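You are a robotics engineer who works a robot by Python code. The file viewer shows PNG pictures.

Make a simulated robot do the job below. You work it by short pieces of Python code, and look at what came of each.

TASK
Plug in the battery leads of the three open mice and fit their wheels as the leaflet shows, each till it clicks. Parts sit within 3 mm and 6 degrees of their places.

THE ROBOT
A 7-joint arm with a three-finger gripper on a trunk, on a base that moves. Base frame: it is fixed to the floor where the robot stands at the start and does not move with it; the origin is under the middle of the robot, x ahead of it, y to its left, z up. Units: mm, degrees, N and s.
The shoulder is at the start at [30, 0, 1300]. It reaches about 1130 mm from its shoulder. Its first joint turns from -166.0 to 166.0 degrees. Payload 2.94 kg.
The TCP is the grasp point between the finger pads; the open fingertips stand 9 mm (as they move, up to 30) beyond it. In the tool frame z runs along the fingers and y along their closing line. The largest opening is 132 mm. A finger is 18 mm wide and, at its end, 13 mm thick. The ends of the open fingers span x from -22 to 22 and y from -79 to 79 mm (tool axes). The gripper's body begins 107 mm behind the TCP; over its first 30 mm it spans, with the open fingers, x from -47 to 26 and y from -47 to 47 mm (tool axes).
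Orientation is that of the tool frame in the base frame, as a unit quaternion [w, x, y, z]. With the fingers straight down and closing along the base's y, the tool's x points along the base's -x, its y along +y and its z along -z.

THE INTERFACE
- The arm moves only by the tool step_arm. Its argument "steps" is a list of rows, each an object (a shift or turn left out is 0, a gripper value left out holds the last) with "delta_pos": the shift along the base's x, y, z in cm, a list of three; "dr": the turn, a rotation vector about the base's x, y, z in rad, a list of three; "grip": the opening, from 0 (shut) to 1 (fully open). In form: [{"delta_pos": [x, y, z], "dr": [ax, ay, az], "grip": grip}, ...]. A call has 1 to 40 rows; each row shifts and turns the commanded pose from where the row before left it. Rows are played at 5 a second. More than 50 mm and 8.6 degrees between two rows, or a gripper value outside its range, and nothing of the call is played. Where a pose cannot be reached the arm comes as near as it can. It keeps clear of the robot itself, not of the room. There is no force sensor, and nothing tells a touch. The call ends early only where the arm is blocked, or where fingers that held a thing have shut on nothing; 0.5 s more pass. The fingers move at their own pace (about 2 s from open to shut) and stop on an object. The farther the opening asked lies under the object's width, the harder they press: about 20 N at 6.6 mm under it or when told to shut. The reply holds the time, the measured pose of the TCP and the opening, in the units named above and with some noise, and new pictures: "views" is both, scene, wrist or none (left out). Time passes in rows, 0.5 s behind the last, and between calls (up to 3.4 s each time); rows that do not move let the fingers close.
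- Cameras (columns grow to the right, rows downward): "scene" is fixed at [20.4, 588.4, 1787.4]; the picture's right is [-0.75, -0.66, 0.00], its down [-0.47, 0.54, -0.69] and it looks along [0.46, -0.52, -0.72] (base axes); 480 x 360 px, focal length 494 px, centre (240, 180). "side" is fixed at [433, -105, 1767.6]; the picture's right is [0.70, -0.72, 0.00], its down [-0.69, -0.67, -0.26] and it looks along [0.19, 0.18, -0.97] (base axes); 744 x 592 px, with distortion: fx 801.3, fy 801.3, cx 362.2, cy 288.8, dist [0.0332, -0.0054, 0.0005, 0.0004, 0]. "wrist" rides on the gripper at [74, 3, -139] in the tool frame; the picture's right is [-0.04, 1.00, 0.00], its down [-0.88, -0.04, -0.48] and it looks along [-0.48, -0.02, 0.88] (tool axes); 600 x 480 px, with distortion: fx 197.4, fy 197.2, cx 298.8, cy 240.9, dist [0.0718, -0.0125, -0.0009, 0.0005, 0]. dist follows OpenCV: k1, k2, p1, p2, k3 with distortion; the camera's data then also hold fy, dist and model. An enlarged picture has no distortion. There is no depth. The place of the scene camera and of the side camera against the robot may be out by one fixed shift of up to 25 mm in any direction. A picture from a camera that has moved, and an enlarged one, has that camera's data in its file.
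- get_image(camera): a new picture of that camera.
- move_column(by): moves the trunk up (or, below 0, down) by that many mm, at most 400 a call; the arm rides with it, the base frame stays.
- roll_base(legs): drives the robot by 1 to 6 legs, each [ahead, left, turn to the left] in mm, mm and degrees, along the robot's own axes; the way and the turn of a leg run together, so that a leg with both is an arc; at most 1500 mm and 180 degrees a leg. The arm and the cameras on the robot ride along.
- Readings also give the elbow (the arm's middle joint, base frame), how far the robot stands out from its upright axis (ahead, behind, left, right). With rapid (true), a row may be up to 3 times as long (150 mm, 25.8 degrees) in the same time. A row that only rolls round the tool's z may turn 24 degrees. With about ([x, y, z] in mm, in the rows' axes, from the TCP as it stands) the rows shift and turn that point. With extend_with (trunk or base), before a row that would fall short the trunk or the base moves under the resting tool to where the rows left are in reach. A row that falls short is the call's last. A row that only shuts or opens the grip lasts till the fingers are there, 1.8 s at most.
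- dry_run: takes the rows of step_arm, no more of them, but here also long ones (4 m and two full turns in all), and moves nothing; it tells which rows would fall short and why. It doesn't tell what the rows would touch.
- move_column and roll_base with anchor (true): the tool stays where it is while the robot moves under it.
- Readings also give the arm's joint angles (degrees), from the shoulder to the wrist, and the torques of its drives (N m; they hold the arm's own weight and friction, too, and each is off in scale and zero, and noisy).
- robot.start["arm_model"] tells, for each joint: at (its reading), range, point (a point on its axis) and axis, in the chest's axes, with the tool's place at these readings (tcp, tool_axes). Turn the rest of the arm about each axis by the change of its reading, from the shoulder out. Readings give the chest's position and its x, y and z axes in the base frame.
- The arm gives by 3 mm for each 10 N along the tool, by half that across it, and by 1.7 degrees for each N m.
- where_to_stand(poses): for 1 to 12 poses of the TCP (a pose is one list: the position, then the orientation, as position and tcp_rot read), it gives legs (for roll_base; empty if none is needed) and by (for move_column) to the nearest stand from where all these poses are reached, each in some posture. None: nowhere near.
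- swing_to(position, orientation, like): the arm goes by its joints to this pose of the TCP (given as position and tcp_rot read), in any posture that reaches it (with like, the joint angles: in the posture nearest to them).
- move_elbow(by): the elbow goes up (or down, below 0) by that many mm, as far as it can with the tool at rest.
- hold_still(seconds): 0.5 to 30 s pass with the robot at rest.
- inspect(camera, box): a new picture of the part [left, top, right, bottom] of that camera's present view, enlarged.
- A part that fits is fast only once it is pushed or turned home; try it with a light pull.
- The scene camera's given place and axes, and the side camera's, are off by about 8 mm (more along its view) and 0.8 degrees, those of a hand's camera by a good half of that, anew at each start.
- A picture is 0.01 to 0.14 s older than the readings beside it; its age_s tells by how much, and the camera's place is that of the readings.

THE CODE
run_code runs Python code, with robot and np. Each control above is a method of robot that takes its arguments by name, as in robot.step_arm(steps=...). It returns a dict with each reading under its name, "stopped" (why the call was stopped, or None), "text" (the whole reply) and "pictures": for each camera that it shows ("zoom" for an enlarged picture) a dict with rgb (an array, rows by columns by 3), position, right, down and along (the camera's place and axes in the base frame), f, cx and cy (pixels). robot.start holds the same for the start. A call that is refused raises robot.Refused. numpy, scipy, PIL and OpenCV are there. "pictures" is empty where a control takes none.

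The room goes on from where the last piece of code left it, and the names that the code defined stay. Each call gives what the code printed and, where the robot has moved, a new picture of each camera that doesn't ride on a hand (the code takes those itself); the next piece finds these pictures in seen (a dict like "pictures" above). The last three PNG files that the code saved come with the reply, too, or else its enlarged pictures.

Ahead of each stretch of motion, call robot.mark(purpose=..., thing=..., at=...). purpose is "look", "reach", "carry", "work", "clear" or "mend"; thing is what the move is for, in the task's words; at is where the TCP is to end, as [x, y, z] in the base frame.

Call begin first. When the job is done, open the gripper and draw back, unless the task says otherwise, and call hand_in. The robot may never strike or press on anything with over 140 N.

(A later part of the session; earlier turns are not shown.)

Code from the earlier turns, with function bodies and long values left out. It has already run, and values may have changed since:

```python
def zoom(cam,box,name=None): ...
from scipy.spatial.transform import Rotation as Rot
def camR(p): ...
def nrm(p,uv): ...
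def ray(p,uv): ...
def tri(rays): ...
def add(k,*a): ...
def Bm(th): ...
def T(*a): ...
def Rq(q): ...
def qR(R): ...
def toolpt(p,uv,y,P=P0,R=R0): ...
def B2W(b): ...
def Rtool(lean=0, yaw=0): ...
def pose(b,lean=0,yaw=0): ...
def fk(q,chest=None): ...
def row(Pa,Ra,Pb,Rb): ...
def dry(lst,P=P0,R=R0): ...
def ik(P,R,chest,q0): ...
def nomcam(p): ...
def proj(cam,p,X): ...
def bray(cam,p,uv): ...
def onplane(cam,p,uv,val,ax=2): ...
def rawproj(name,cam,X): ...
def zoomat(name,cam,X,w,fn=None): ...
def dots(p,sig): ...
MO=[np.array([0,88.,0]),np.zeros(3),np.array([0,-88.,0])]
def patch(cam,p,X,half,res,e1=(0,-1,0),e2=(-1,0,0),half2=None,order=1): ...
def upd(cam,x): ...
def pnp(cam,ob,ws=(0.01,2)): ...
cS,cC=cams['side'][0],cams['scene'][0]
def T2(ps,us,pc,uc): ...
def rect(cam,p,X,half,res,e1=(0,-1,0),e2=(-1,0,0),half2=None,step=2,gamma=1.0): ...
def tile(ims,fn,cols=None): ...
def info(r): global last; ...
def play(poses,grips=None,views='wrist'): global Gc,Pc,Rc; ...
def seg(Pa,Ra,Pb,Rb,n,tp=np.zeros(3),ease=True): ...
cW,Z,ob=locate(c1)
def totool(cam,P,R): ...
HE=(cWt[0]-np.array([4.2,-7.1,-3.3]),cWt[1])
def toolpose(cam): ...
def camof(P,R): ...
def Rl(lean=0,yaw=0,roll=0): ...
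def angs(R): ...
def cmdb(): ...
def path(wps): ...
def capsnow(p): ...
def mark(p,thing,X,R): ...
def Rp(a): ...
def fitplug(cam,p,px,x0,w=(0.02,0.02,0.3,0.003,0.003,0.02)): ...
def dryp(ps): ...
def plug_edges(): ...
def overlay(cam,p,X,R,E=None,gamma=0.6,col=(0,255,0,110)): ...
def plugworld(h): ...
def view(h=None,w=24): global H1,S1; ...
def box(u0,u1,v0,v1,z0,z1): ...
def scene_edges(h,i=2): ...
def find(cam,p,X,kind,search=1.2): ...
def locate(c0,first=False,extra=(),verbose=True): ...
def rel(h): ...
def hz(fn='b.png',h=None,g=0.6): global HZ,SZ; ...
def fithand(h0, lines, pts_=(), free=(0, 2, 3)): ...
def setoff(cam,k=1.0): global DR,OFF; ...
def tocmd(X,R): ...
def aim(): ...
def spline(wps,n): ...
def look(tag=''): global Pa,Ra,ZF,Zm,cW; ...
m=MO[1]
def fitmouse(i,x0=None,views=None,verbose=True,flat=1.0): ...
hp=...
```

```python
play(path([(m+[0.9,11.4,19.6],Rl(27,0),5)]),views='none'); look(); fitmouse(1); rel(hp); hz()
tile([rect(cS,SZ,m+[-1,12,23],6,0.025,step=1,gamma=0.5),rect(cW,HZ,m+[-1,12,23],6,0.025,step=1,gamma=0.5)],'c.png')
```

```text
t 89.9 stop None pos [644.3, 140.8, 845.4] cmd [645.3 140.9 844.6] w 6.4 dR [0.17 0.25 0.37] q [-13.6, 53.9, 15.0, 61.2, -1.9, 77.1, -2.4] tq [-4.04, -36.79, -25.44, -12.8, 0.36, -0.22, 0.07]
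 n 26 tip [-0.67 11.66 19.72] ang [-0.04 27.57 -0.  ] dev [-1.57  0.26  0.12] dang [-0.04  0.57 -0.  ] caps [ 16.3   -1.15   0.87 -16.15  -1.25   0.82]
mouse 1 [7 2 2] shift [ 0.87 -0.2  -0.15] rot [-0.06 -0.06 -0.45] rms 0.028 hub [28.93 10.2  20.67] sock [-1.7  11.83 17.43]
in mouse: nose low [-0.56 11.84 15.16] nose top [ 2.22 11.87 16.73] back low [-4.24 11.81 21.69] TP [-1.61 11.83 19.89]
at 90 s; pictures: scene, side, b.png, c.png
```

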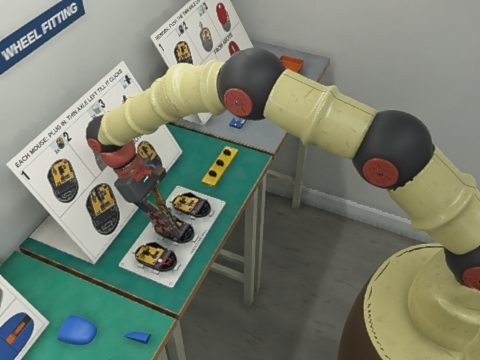

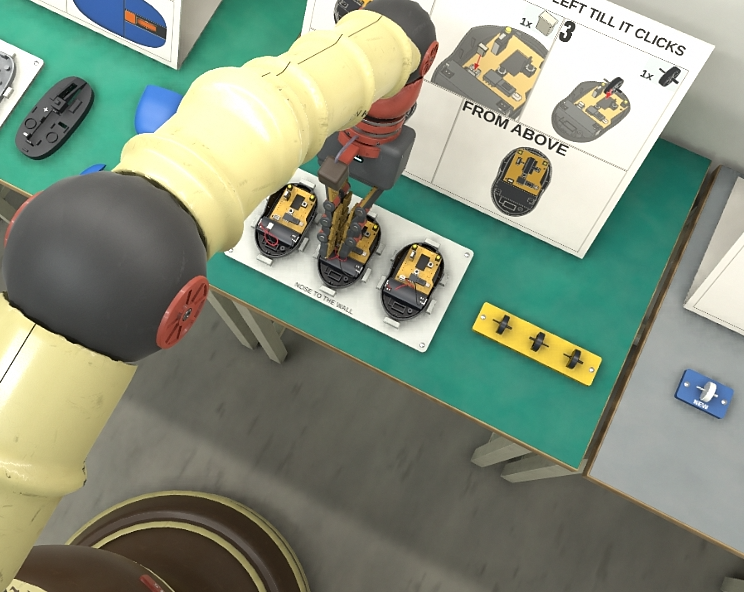

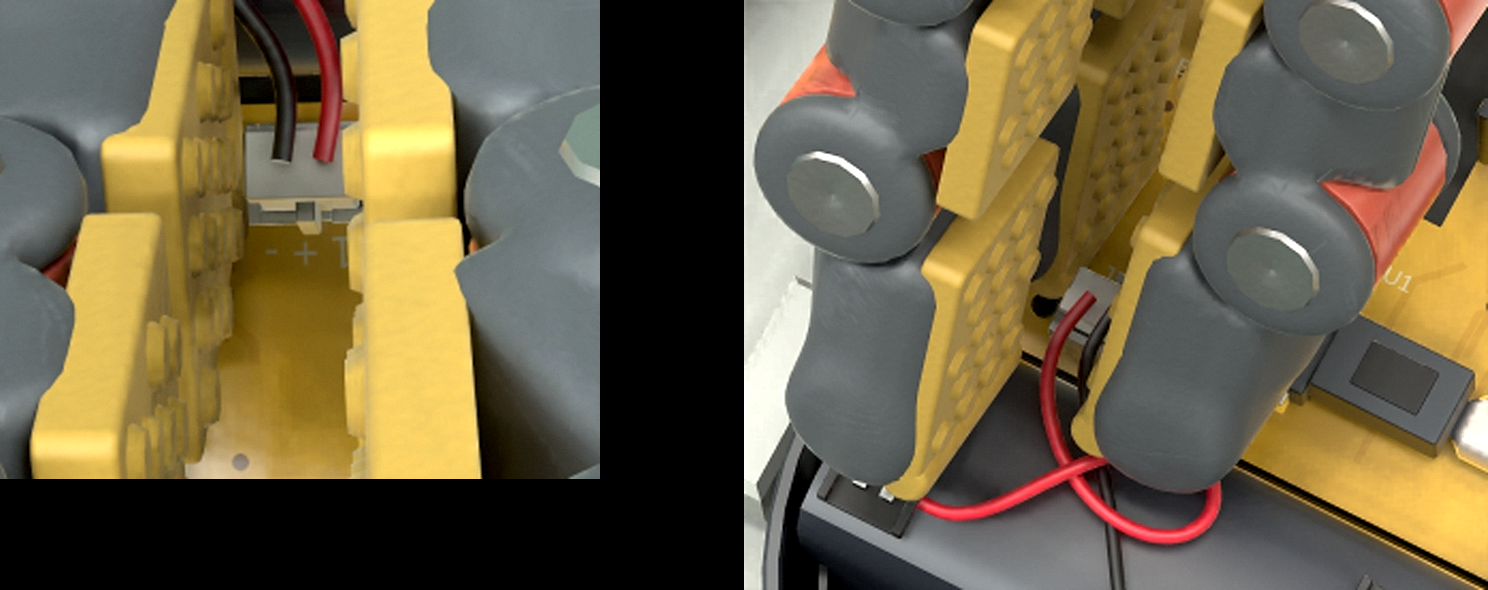

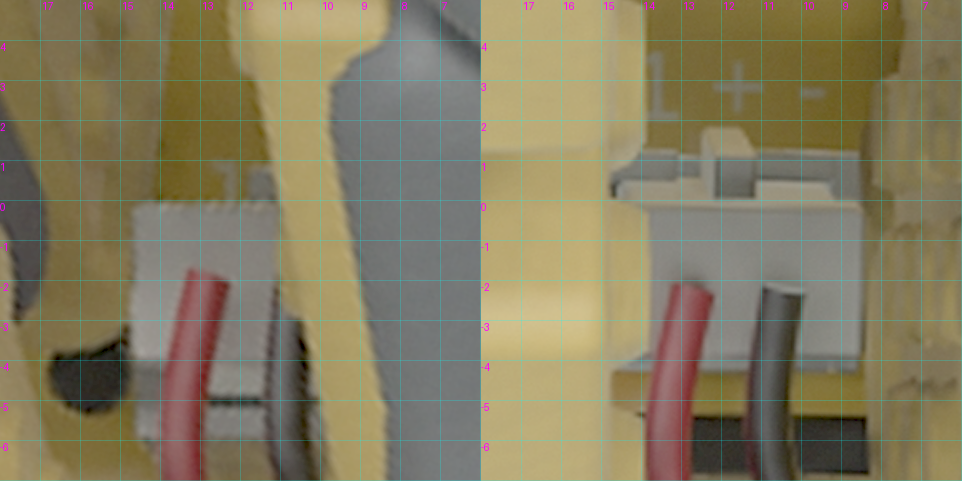

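```python
play(path([(m+[2.0,11.4,19.5],Rl(26.5,0),2,False),(m+[0.3,11.4,18.9],Rl(26,0),3,False)]),views='none'); look(); fitmouse(1); hz()
tile([rect(cS,SZ,m+[-1,12,22.5],6,0.025,step=1,gamma=0.5),rect(cW,HZ,m+[-1,12,22.5],6,0.025,step=1,gamma=0.5)],'c.png')
```

```text
t 91.0 stop None pos [644.8, 140.2, 846.5] cmd [644.3 140.6 844. ] w 6.4 dR [-0.08  0.03  0.29] q [-13.7, 52.9, 15.5, 62.2, -2.1, 75.4, -2.2] tq [-3.26, -35.45, -25.47, -11.99, 0.11, 0.48, 0.02]
 n 26 tip [ 0.82 11.57 19.25] ang [-0.21 26.57  0.  ] dev [0.52 0.17 0.35] dang [-0.21  0.57  0.  ] caps [ 16.25  -1.2    0.88 -16.1   -1.3    0.81]
mouse 1 [8 2 2] shift [ 0.9  -0.39 -0.08] rot [-0.07 -0.04 -1.85] rms 0.05 hub [29.21  9.33 20.72] sock [-1.38 11.71 17.5 ]
at 91 s; pictures: scene, side, b.png, c.png
```

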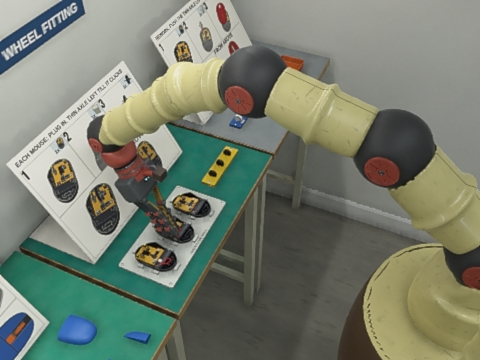

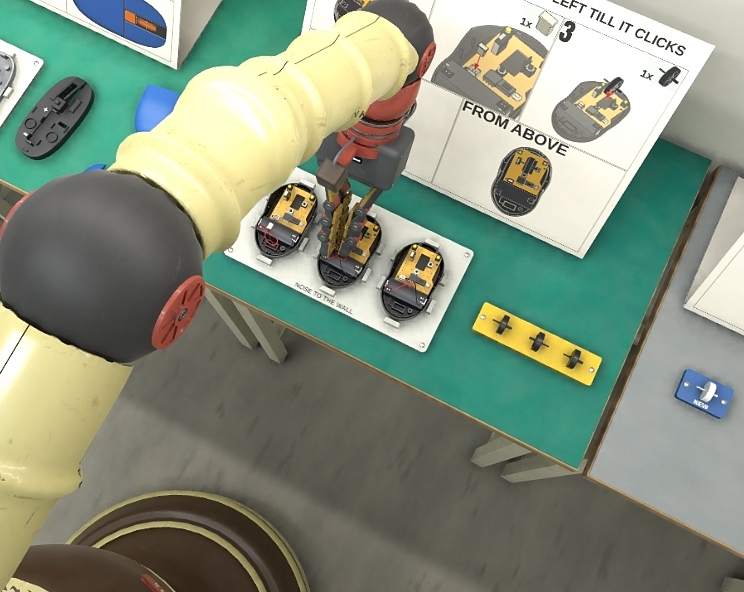

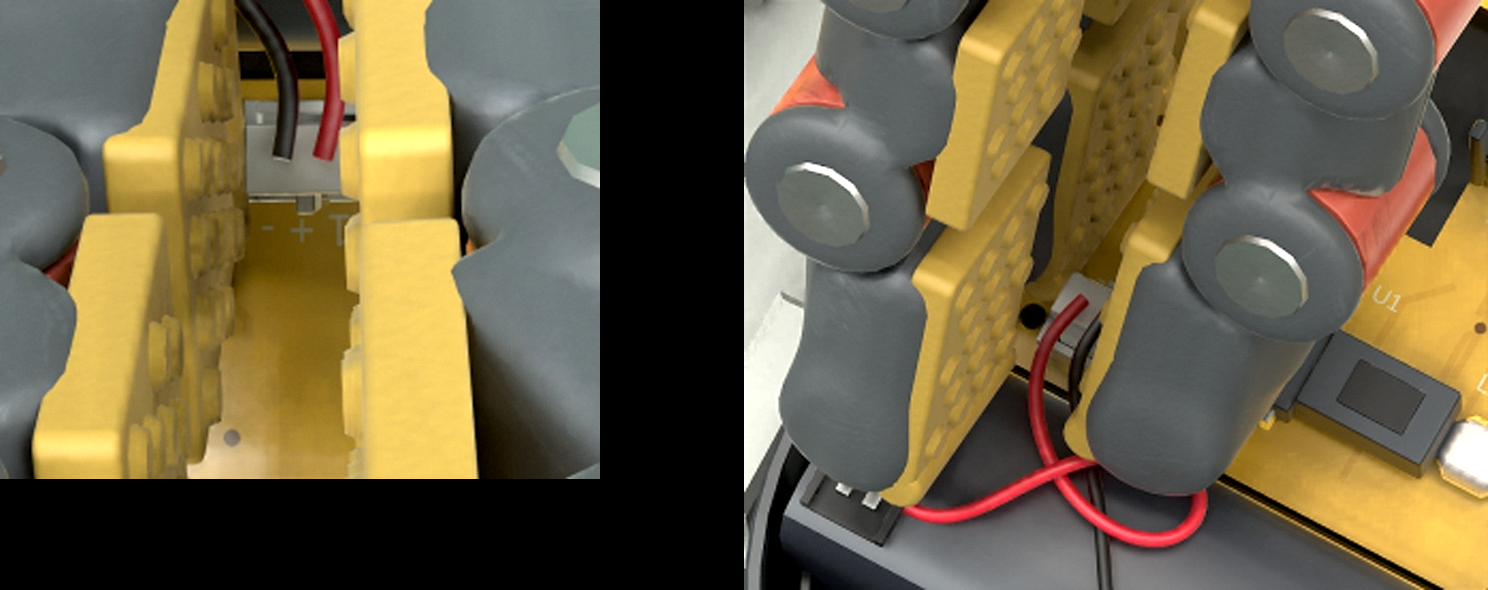

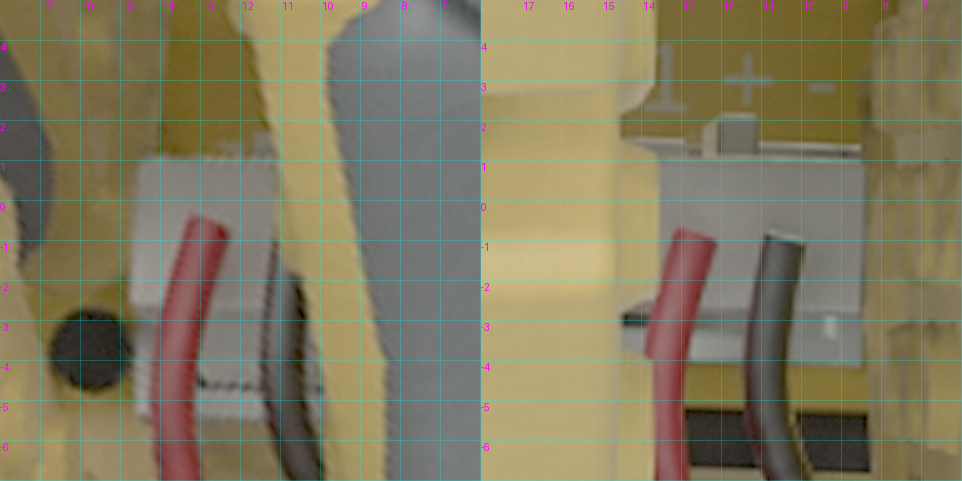

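```python
ps=path([(m+[0.2,10.9,19.3],Rl(26,0),1)])
ps=ps+ps+path([(m+[0.2,10.9,19.3],Rl(26,0),1),(m+[0.8,11.5,26],Rl(21,-0.5),4)])[1:]
play(ps,[None,9.2,None,None,None,None],views='none'); look(); fitmouse(1); hz()
tile([rect(cS,SZ,m+[-1,12,22],6,0.025,step=1,gamma=0.5),rect(cW,HZ,m+[-1,12,22],6,0.025,step=1,gamma=0.5)],'c.png')
zoomat('scene',cC,m+[-6,12,24],30,'a.png')
```

```text
t 92.4 stop None pos [643.2, 137.7, 853.1] cmd [642.5 140.2 851.5] w 8.7 dR [-0.13  0.08  0.39] q [-13.5, 47.5, 17.8, 67.2, -1.9, 68.4, -1.9] tq [-3.59, -35.97, -24.82, -11.21, 0.27, 0.56, -0.05]
 n 26 tip [ 0.39 10.69 25.68] ang [-0.27 21.4  -0.46] dev [-0.41 -0.81 -0.32] dang [-0.27  0.4   0.04] caps [ 17.4   -0.85   0.88 -17.15  -0.95   0.77]
mouse 1 [8 3 3] shift [ 0.18 -0.15 -0.17] rot [ 0.03 -0.01 -0.46] rms 0.048 hub [28.27 10.21 20.63] sock [-2.37 11.86 17.43]
at 92 s; pictures: scene, side, b.png, c.png, a.png
```

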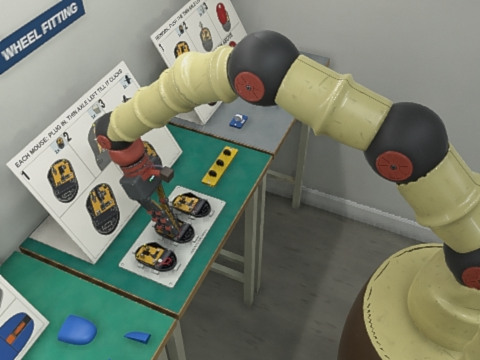

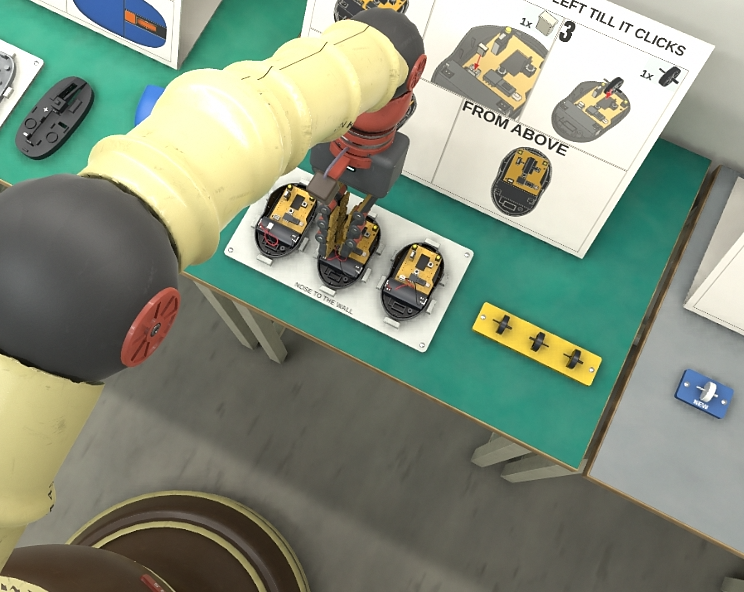

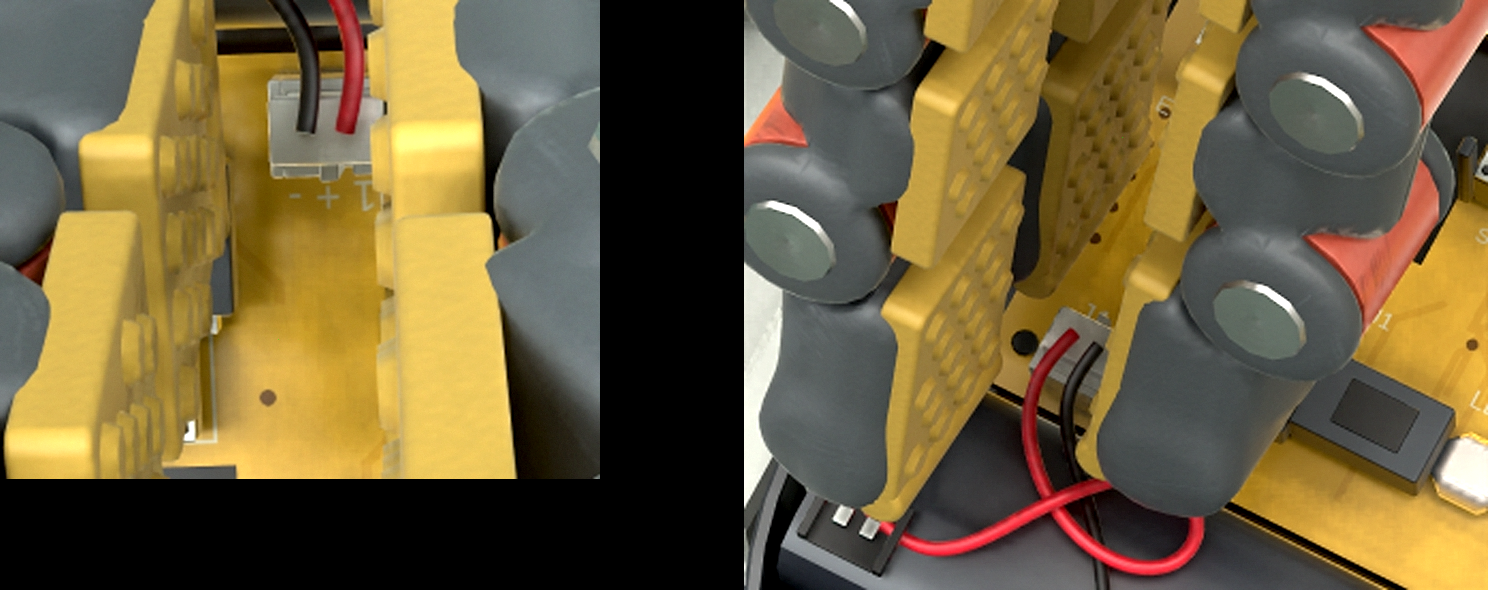

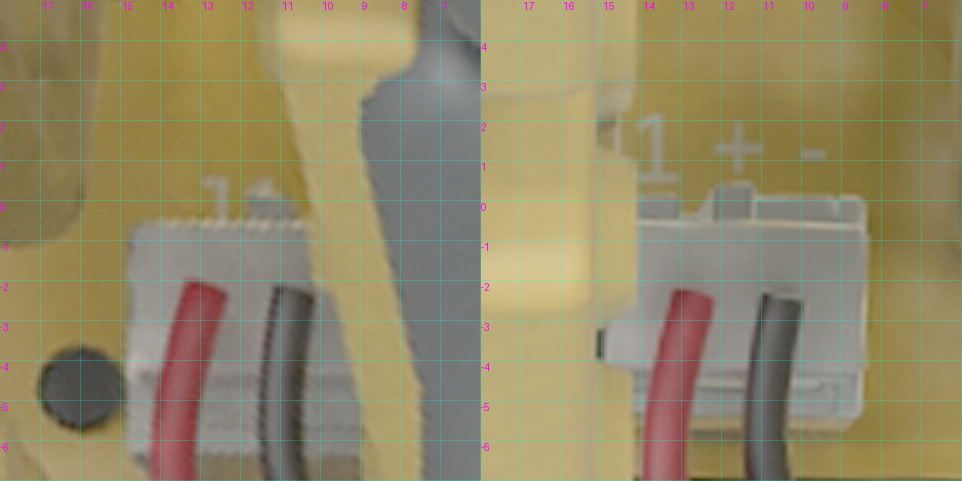

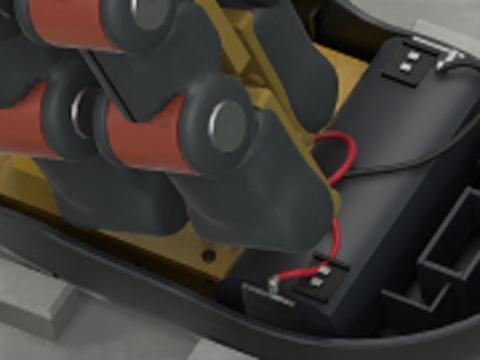

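```python
mark('work','battery lead plug of the middle mouse',m+[-0.5,11.8,19.5],Rl(20))
ps=path([(m+[-0.4,11.9,25.2],Rl(20,-0.5),2,False),(m+[-0.4,11.9,24.5],Rl(20,-0.5),1,False),(m+[-0.7,11.9,11.5],Rl(20,-0.5),7)])
play(ps,[0]+[None]*9,views='none'); look(); fitmouse(1); rel(hp)
zoomat('side',cS,m+[-5,10,20],40,'b.png')
```

```text
t 94.7 stop None pos [640.7, 139.8, 846.4] cmd [640.5 140.  837. ] w 0.0 dR [-0.07  0.02  0.22] q [-13.5, 47.6, 18.3, 67.4, -1.8, 66.8, -1.8] tq [-3.36, -27.16, -18.16, -8.88, 0.72, -1.7, -0.03]
 n 26 tip [-0.05 11.73 19.15] ang [-0.21 20.41 -0.51] dev [ 0.65 -0.17  7.65] dang [-0.21  0.41 -0.01] caps [ 13.6   -2.45   0.32 -12.25  -2.6    0.68]
mouse 1 [7 3 1] shift [ 0.19 -0.19 -0.22] rot [ 0.02 -0.07 -0.54] rms 0.029 hub [28.27 10.13 20.61] sock [-2.36 11.83 17.38]
in mouse: nose low [ 1.29 11.9  14.81] nose top [ 3.87 11.91 16.71] back low [-3.17 11.93 20.83] TP [-0.33 11.93 19.37]
at 95 s; pictures: scene, side, b.png
```

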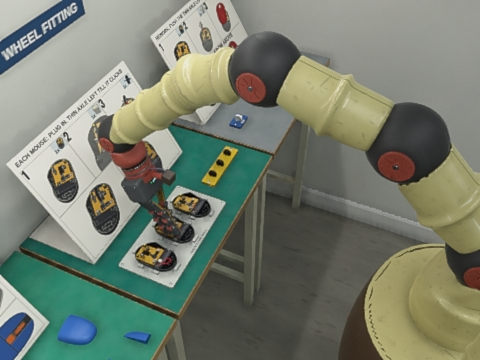

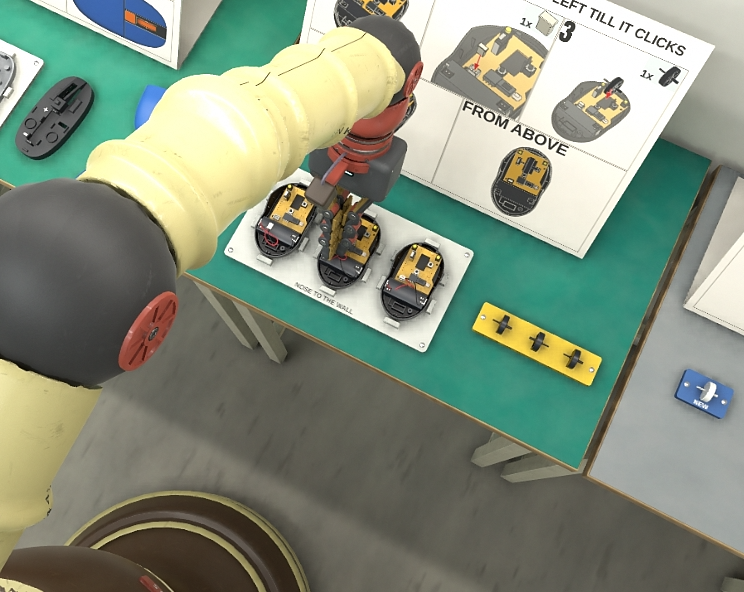

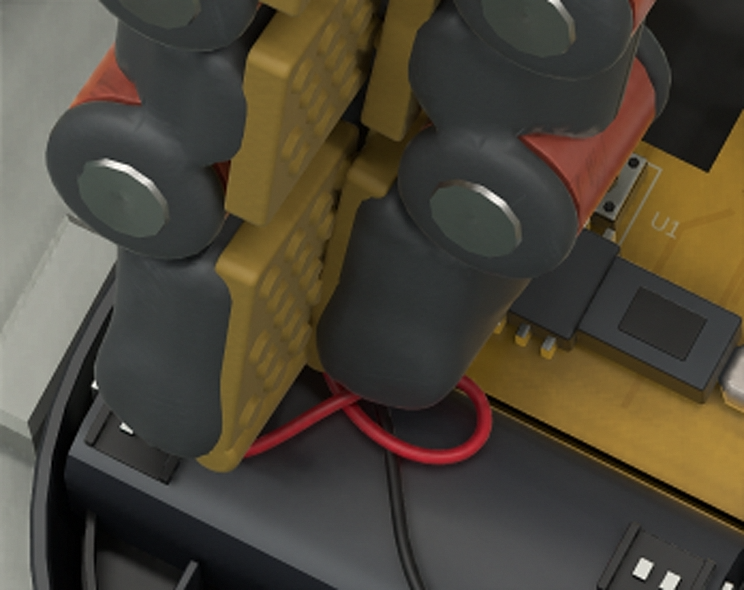

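```python
ps=path([(m+[-0.8,11.6,22.8],Rl(22,-0.5),4),(m+[-1.1,11.4,23.0],Rl(25,-0.5),2,False),(m+[-1.5,11.2,18.7],Rl(26,-0.5),3)])
play(ps+[ps[-1]]*2,[None]*3+[9.2]+[None]*6+[5.95],views='none'); look(); fitmouse(1); rel(hp)
print('width',last['width'])
play(path([(m+[-1.5,11.4,20.9],Rl(26,-0.5),3)]),views='none'); look(); fitmouse(1,flat=0.02); fitmouse(1,flat=0.02); rel(hp); hz()
```

```text
t 97.9 stop None pos [642.8, 138.3, 845.3] cmd [642.6 139.9 843.8] w 6.1 dR [0.17 0.08 0.36] q [-13.5, 52.4, 15.9, 62.6, -1.9, 75.0, -2.1] tq [-3.19, -35.34, -23.66, -10.26, 0.09, 0.52, 0.05]
 n 26 tip [-1.63 11.47 19.11] ang [-0.02 26.34 -0.41] dev [-0.13  0.27  0.41] dang [-0.02  0.34  0.09] caps [ 16.35  -1.15   0.88 -16.2   -1.25   0.83]
mouse 1 [7 2 3] shift [ 0.57 -0.84 -0.14] rot [-0.31  0.03 -0.06] rms 0.037 hub [28.6   9.84 20.59] sock [-2.05 11.25 17.4 ]
in mouse: nose low [-1.07 12.21 14.61] nose top [ 1.68 12.19 16.24] back low [-4.9  12.22 21.06] TP [-2.23 12.21 19.31]
width 6.1
t 98.7 stop None pos [641.4, 139.9, 846.6] cmd [642.6 140.1 846. ] w 6.1 dR [0.25 0.09 0.23] q [-13.5, 52.1, 16.0, 62.9, -1.9, 74.9, -2.0] tq [-3.41, -38.3, -24.97, -10.49, 0.03, 0.87, 0.04]
 n 26 tip [-2.21 11.19 19.85] ang [-0.03 26.36 -0.46] dev [-0.71 -0.21 -1.05] dang [-0.03  0.36  0.04] caps [ 16.35  -1.15   0.88 -16.2   -1.25   0.84]
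mouse 1 [7 1 3] shift [-0.   -0.92  0.3 ] rot [0.07 0.55 0.38] rms 0.037 hub [28.12  9.84 20.85] sock [-2.56 11.04 17.94]
mouse 1 [7 1 3] shift [-0.02 -0.9   0.35] rot [0.13 0.55 0.37] rms 0.032 hub [28.11  9.84 20.91] sock [-2.57 11.05 18.01]
in mouse: nose low [-1.11 12.1  14.76] nose top [ 1.63 12.07 16.42] back low [-4.99 12.19 21.18] TP [-2.3  12.15 19.45]
at 99 s; pictures: scene, side, b.png
```

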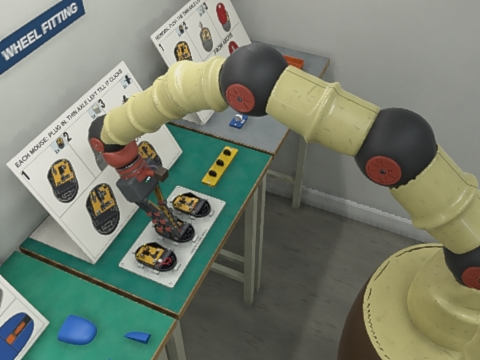

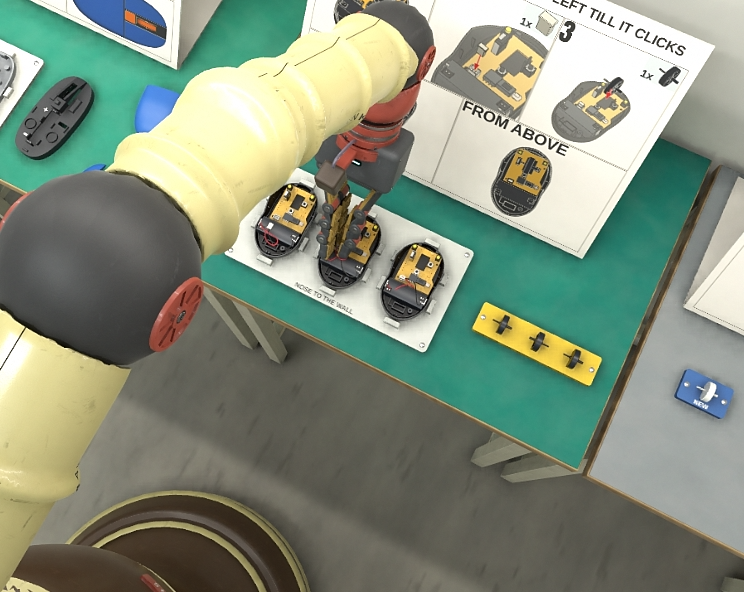

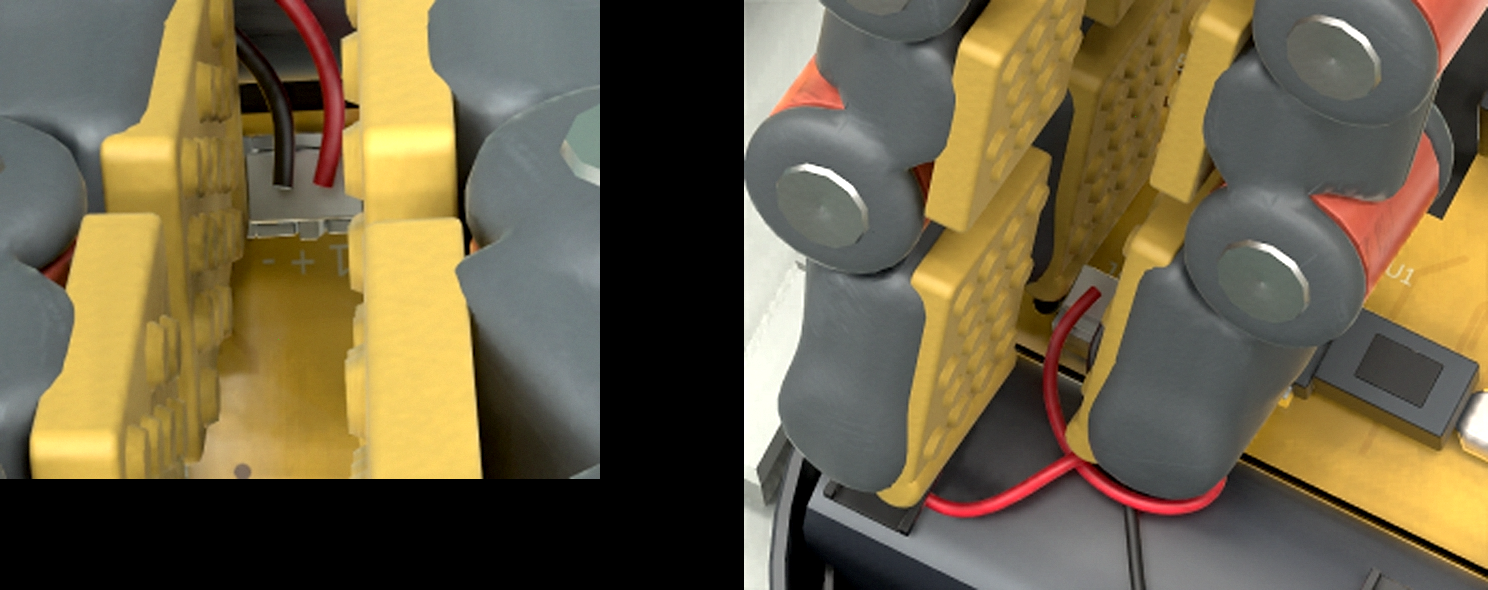

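```python
mark('clear','battery lead plug of the middle mouse',m+[-2,11.5,36],Rl(22))
ps=path([(m+[-1.5,11.7,19.0],Rl(26,-0.3),2),(m+[-1.5,11.3,19.2],Rl(26,-0.3),1)])
ps=ps+[ps[-1]]+path([(m+[-1.5,11.3,19.2],Rl(26,-0.3),1),(m+[-2,11.8,37],Rl(22,0),5)])[1:]
play(ps,[None]*3+[10.3]+[None]*5,views='none'); look(); fitmouse(1,[0,0,-0.1,0,0,0]); fitmouse(1)
zoomat('side',cS,m+[-5,0,20],70,'b.png')
ACT=0; m=MO[0]; OFF=np.array([-3.3,-7.0,3.9]); DR=Rot.from_euler('xyz',[0.25,0.0,0.15],degrees=True).as_matrix()
mark('reach','battery lead plug of the left mouse',m+[-23,7.5,23.3],Rl(-3))
ps=spline([(0.45,m+[-12,-28,43],9),(0.8,m+[-19,6,37],-2),(1,m+[-20.3,10.5,30],-3)],11)
if dryp(ps):
    play(ps,views='none'); look(); fitmouse(0)
    H1=zoom('wrist',[268,222,308,254],'a.png')
```

```text
t 101.0 stop None pos [639.2, 137.8, 862.7] cmd [640.2 139.7 862.4] w 10.4 dR [-0.01  0.13  0.13] q [-13.5, 47.1, 17.5, 67.1, -1.8, 70.3, -2.5] tq [-4.09, -35.93, -24.44, -11.69, 0.41, 0.54, -0.02]
 n 26 tip [-2.6  11.32 36.82] ang [-0.08 22.44 -0.03] dev [-0.6  -0.48 -0.18] dang [-0.08  0.44 -0.03] caps [ 18.2   -0.65   0.86 -18.05  -0.75   0.79]
mouse 1 [13  8  3] shift [ 0.55  0.51 -0.1 ] rot [ 0.07 -0.05  0.57] rms 0.046 hub [28.42 11.36 20.74] sock [-2.24 12.46 17.51]
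mouse 1 [13  8  3] shift [ 0.54  0.51 -0.09] rot [ 0.07 -0.04  0.56] rms 0.048 hub [28.42 11.36 20.74] sock [-2.24 12.47 17.52]
every row is in reach
t 103.5 stop None pos [585.3, 213.3, 856.6] cmd [586.2 213.6 854.3] w 10.4 dR [-0.12  0.24  0.05] q [-21.1, 26.8, 28.3, 90.4, -0.8, 31.6, 4.9] tq [-3.95, -30.26, -22.03, -11.1, 0.32, -0.4, 0.04]
 n 26 tip [-20.99  10.06  29.87] ang [ 0.11 -2.65  0.07] dev [-0.69 -0.44 -0.13] dang [0.11 0.35 0.07] caps [ 18.3   -0.6    0.84 -18.    -0.65   0.82]
mouse 0 [8 8 3] shift [ 0.05  0.04 -0.11] rot [ 0.23 -0.23  0.02] rms 0.051 hub [27.96 10.57 20.84] sock [-2.67 11.97 17.52]
at 103 s; pictures: scene, side, b.png, a.png
```

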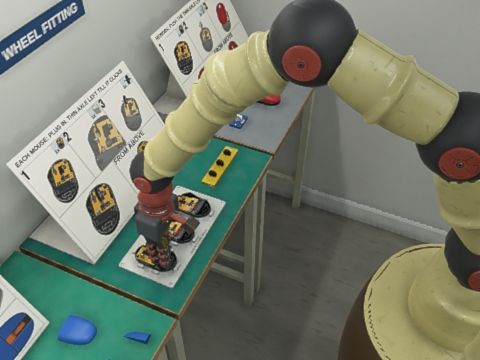

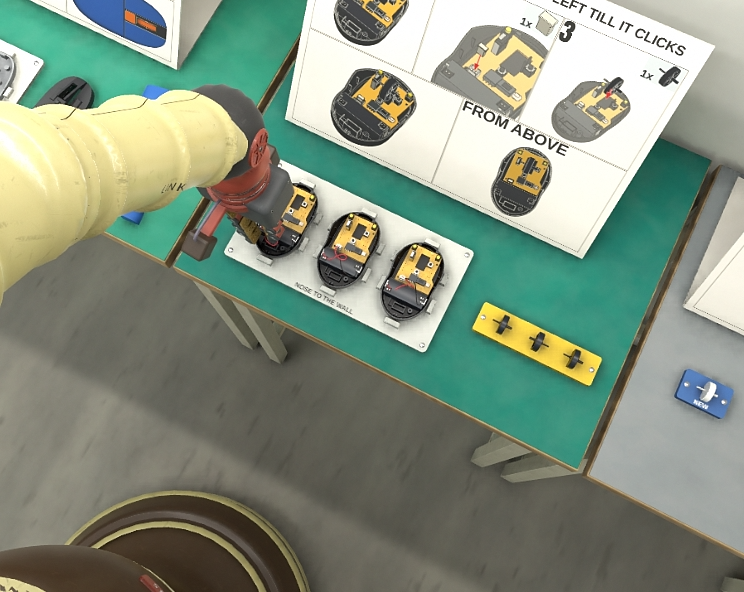

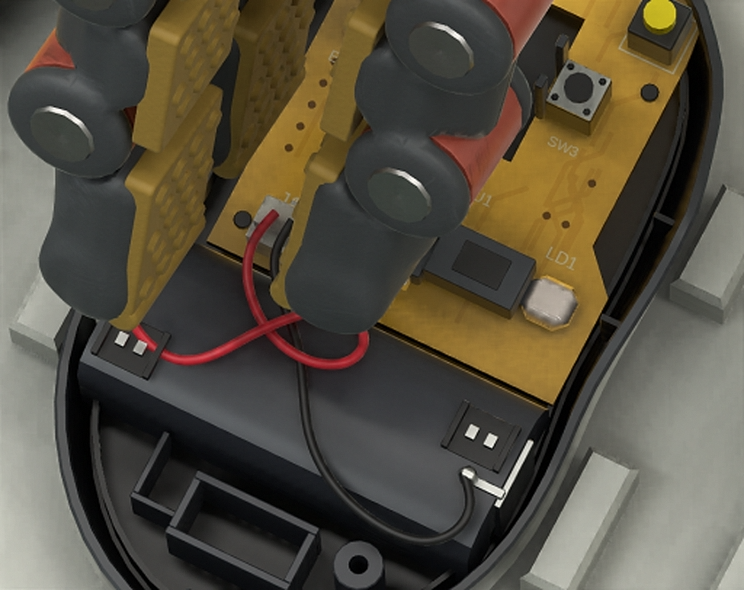

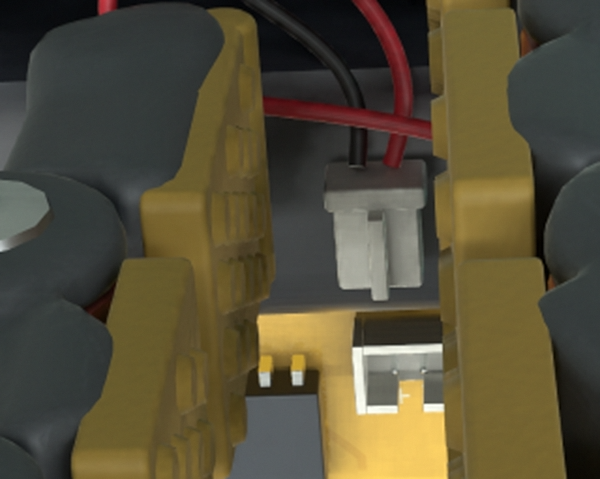

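```python
setoff(cW,0.7)
ps=path([(m+[-20.5,10.5,25.4],Rl(-3),3,False),(m+[-20.5,5.2,25.0],Rl(-3),3)])
play(ps,views='none'); look(); fitmouse(0)
H1=zoom('wrist',[272,226,304,252],'a.png')
tile([rect(cW,H1,m+[-21,7,26.25],8,0.03,step=1,gamma=0.7)],'b.png')
```

```text
off [-3.78 -7.31  3.81] [0.32 0.24 0.2 ]
t 105.1 stop None pos [586.7, 208.4, 852.0] cmd [587.9 208.9 849.4] w 10.9 dR [-0.03 -0.07 -0.02] q [-20.7, 26.8, 28.6, 90.7, -1.1, 30.4, 4.8] tq [-2.53, -27.84, -22.06, -10.36, 0.18, -0.31, -0.06]
 n 26 tip [-20.5    5.26  26.11] ang [-0.11 -3.29  0.12] dev [-0.    0.06  1.11] dang [-0.11 -0.29  0.12] caps [ 18.25  -0.6    0.8  -17.95  -0.7    0.8 ]
mouse 0 [ 8 10  3] shift [ 0.23 -0.86 -0.1 ] rot [-0.13 -0.19  0.5 ] rms 0.069 hub [28.06 10.03 20.77] sock [-2.59 11.16 17.46]
at 107 s; pictures: scene, side, a.png, b.png
```

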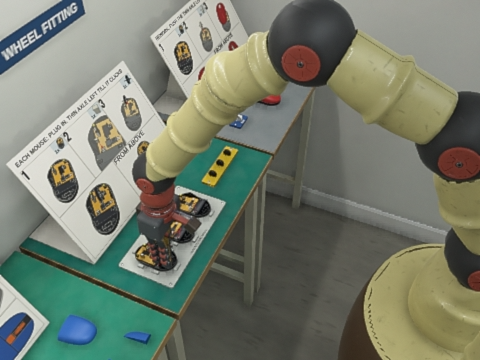

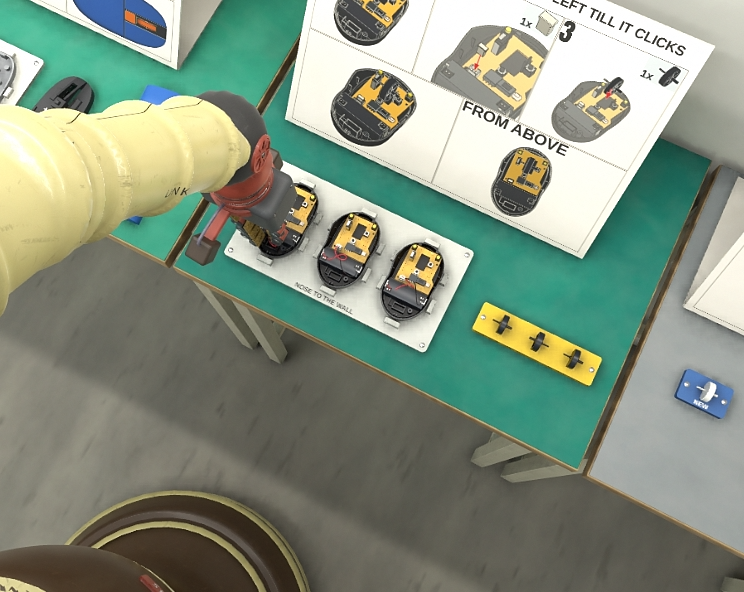

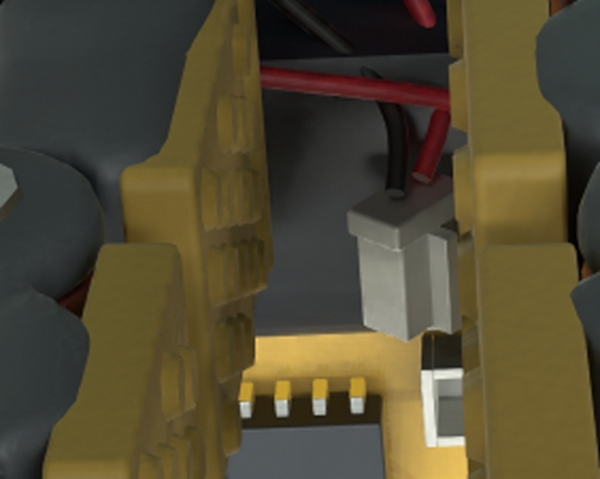

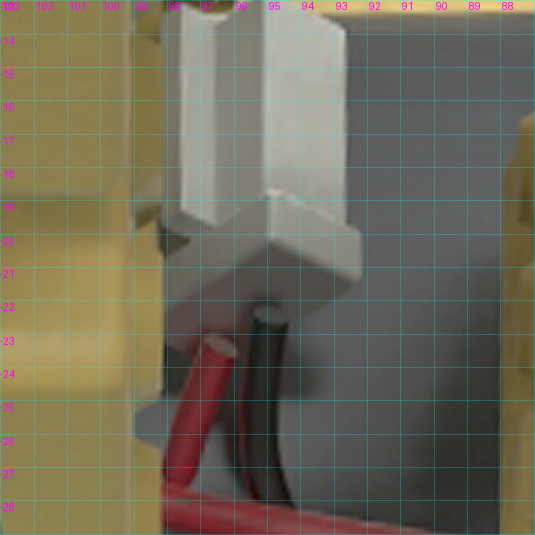

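```python
look(); fitmouse(0)
H1=zoom('wrist',[272,226,304,252],'a.png')
tile([rect(cW,H1,m+[-21,7,26.25],8,0.03,step=1,gamma=0.7)],'b.png')
zoomat('scene',cC,m+[-24,10,25],30,'c.png')
```

```text
n 26 tip [-20.54   5.51  25.9 ] ang [-0.16 -3.22  0.07] dev [-0.04  0.31  0.9 ] dang [-0.16 -0.22  0.07] caps [ 18.25  -0.6    0.8  -17.95  -0.7    0.8 ]
mouse 0 [ 8 10  3] shift [ 0.22 -0.78 -0.09] rot [ 0.06 -0.25  0.55] rms 0.057 hub [28.03 10.07 20.84] sock [-2.62 11.18 17.51]
at 107 s; pictures: a.png, b.png, c.png
```

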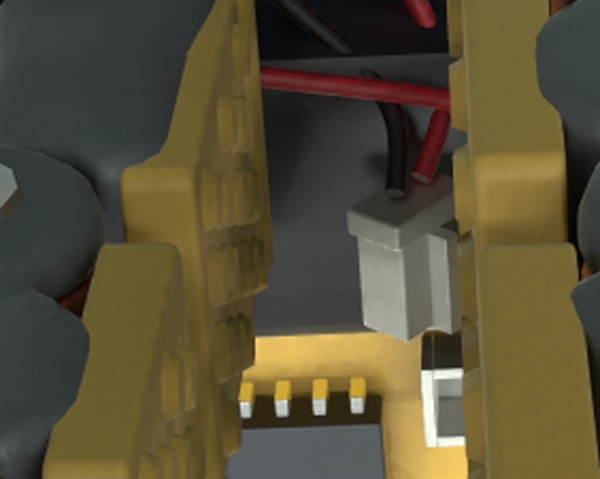

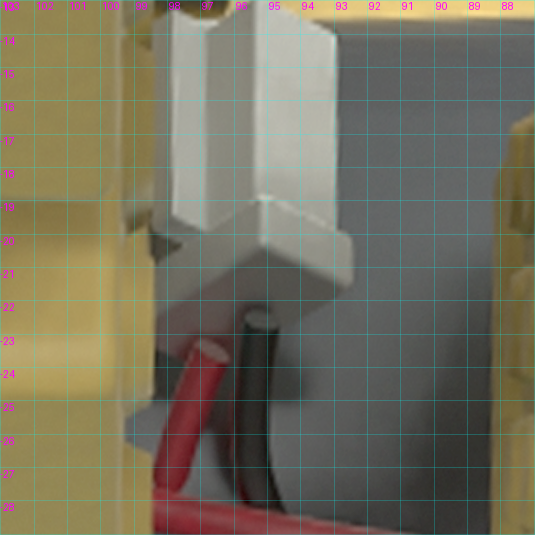

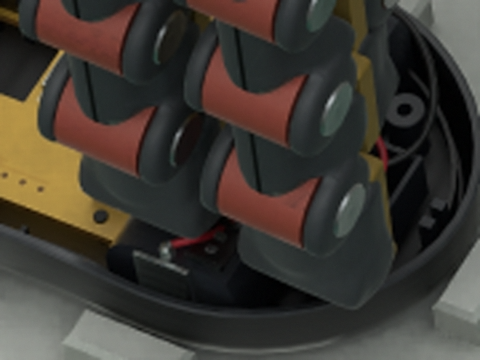

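```python
mark('mend','battery lead plug of the left mouse',m+[-20,5.5,28],Rl(-3))
ps=path([(m+[-20.0,5.4,28.0],Rl(-3),3)])
play(ps,views='none'); look(); fitmouse(0)
H1=zoom('wrist',[272,226,304,252],'a.png')
tile([rect(cW,H1,m+[-21,7,26.25],8,0.03,step=1,gamma=0.7)],'b.png')
```

```text
t 107.6 stop None pos [586.8, 209.7, 854.1] cmd [588.3 209.3 852.4] w 10.3 dR [-0.28  0.01  0.09] q [-20.8, 26.7, 28.5, 90.7, -1.5, 30.7, 5.2] tq [-4.11, -29.34, -23.68, -10.52, 0.36, -0.4, 0.06]
 n 26 tip [-20.04   5.77  28.28] ang [-0.19 -3.21  0.07] dev [-0.04  0.37  0.28] dang [-0.19 -0.21  0.07] caps [ 18.25  -0.6    0.78 -17.95  -0.7    0.76]
mouse 0 [ 9 10  3] shift [ 0.23 -0.75 -0.08] rot [ 0.13 -0.2   0.53] rms 0.066 hub [28.06 10.06 20.84] sock [-2.59 11.18 17.54]
at 108 s; pictures: scene, side, a.png, b.png
```

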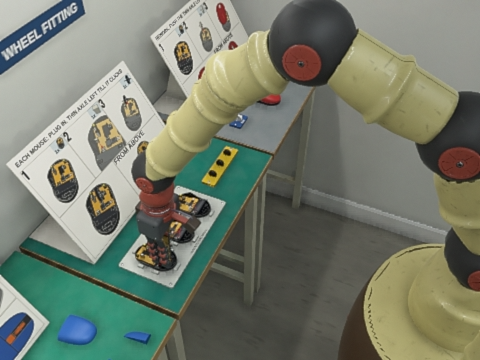

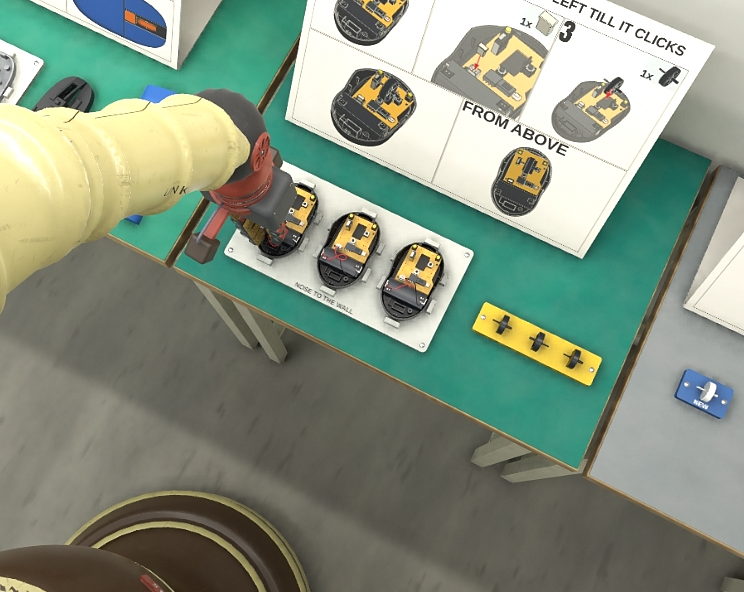

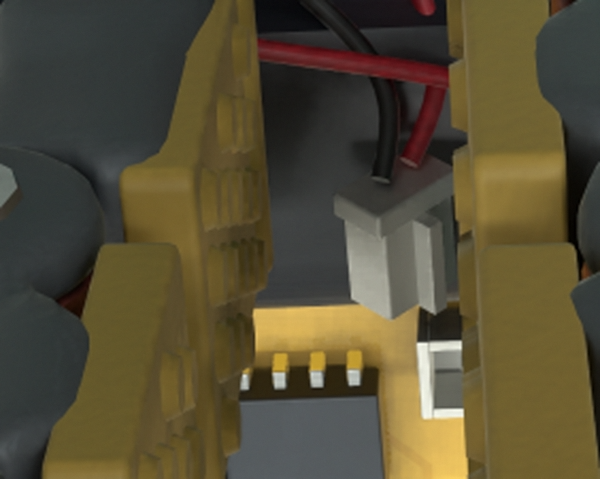

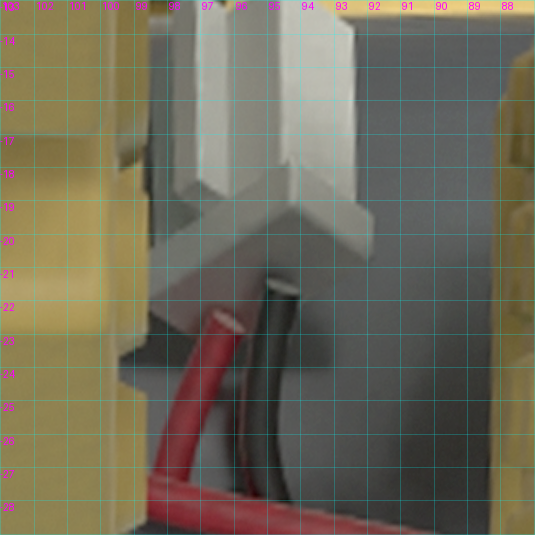

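```python
info(robot.hold_still(seconds=1.0)); look()
H1=zoom('wrist',[272,226,304,252],'a.png')
tile([rect(cW,H1,m+[-21,7,26.25],8,0.03,step=1,gamma=0.7)],'b.png')
zoomat('side',cS,m+[-26,5,25],30,'c.png')
```

```text
t 109.3 stop None pos [586.9, 209.8, 854.0] cmd [588.3 209.3 852.4] w 10.3 dR [-0.28  0.01  0.09] q [-20.8, 26.7, 28.5, 90.7, -1.5, 30.7, 5.2] tq [-3.8, -29.67, -23.52, -10.79, 0.37, -0.28, -0.01]
 n 26 tip [-20.02   5.75  28.26] ang [-0.19 -3.2   0.07] dev [-0.02  0.35  0.26] dang [-0.19 -0.2   0.07] caps [ 18.25  -0.6    0.79 -17.95  -0.7    0.76]
at 109 s; pictures: scene, side, a.png, b.png, c.png
```

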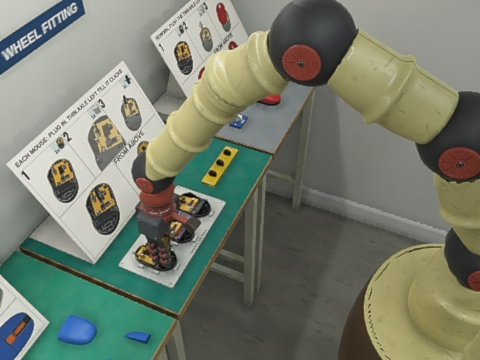

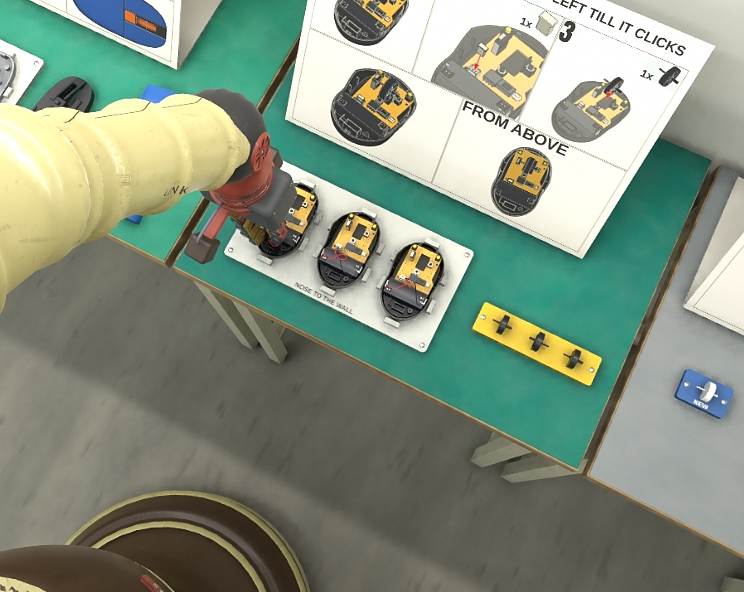

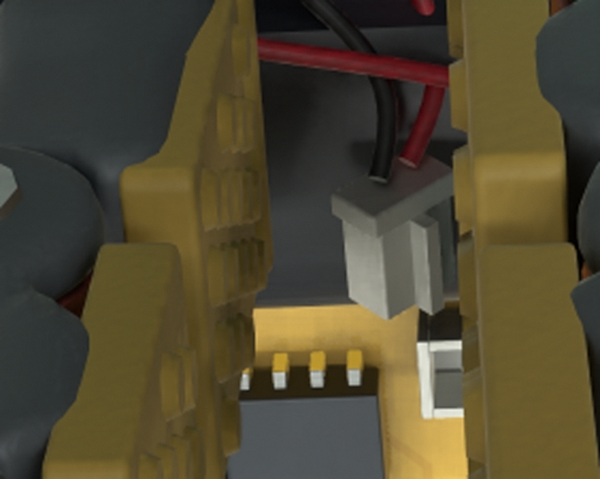

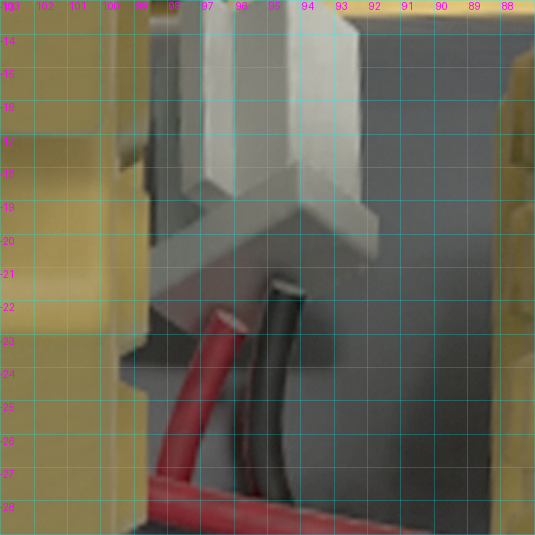

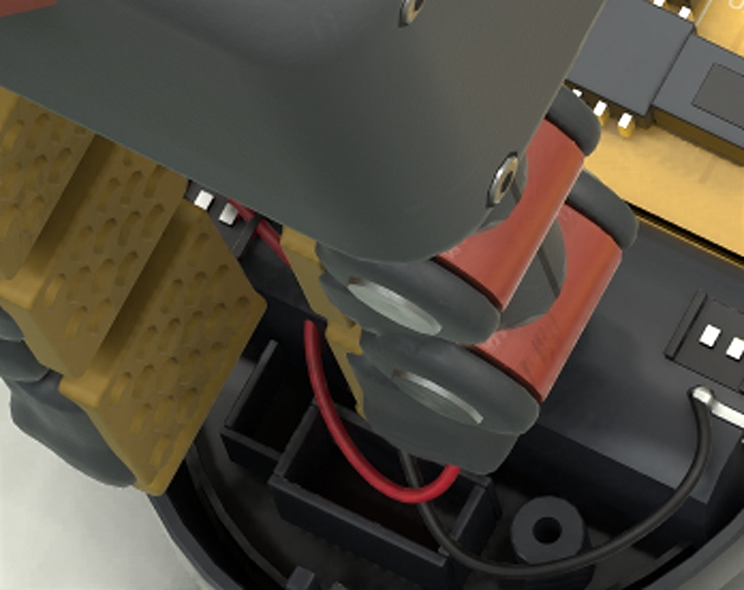

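```python
import inspect as _i
look('L')
H1=zoom('wrist',[262,216,314,262],'a.png')
S1=zoomat('side',cS,m+[-18,7,25],60,'c.png')
tile([rect(cW,H1,m+[-19,7,26.25],10,0.03,step=1,gamma=0.7)],'b.png')
print(HE)
```

```text
L n 26 tip [-20.04   5.76  28.28] ang [-0.19 -3.2   0.07] dev [-0.04  0.36  0.28] dang [-0.19 -0.2   0.07] caps [ 18.25  -0.6    0.79 -17.95  -0.7    0.76]
(array([  78.46,   10.41, -135.54]), array([[-0.04,  1.  ,  0.  ],
       [-0.88, -0.04, -0.48],
       [-0.48, -0.02,  0.88]]))
at 109 s; pictures: a.png, c.png, b.png
```

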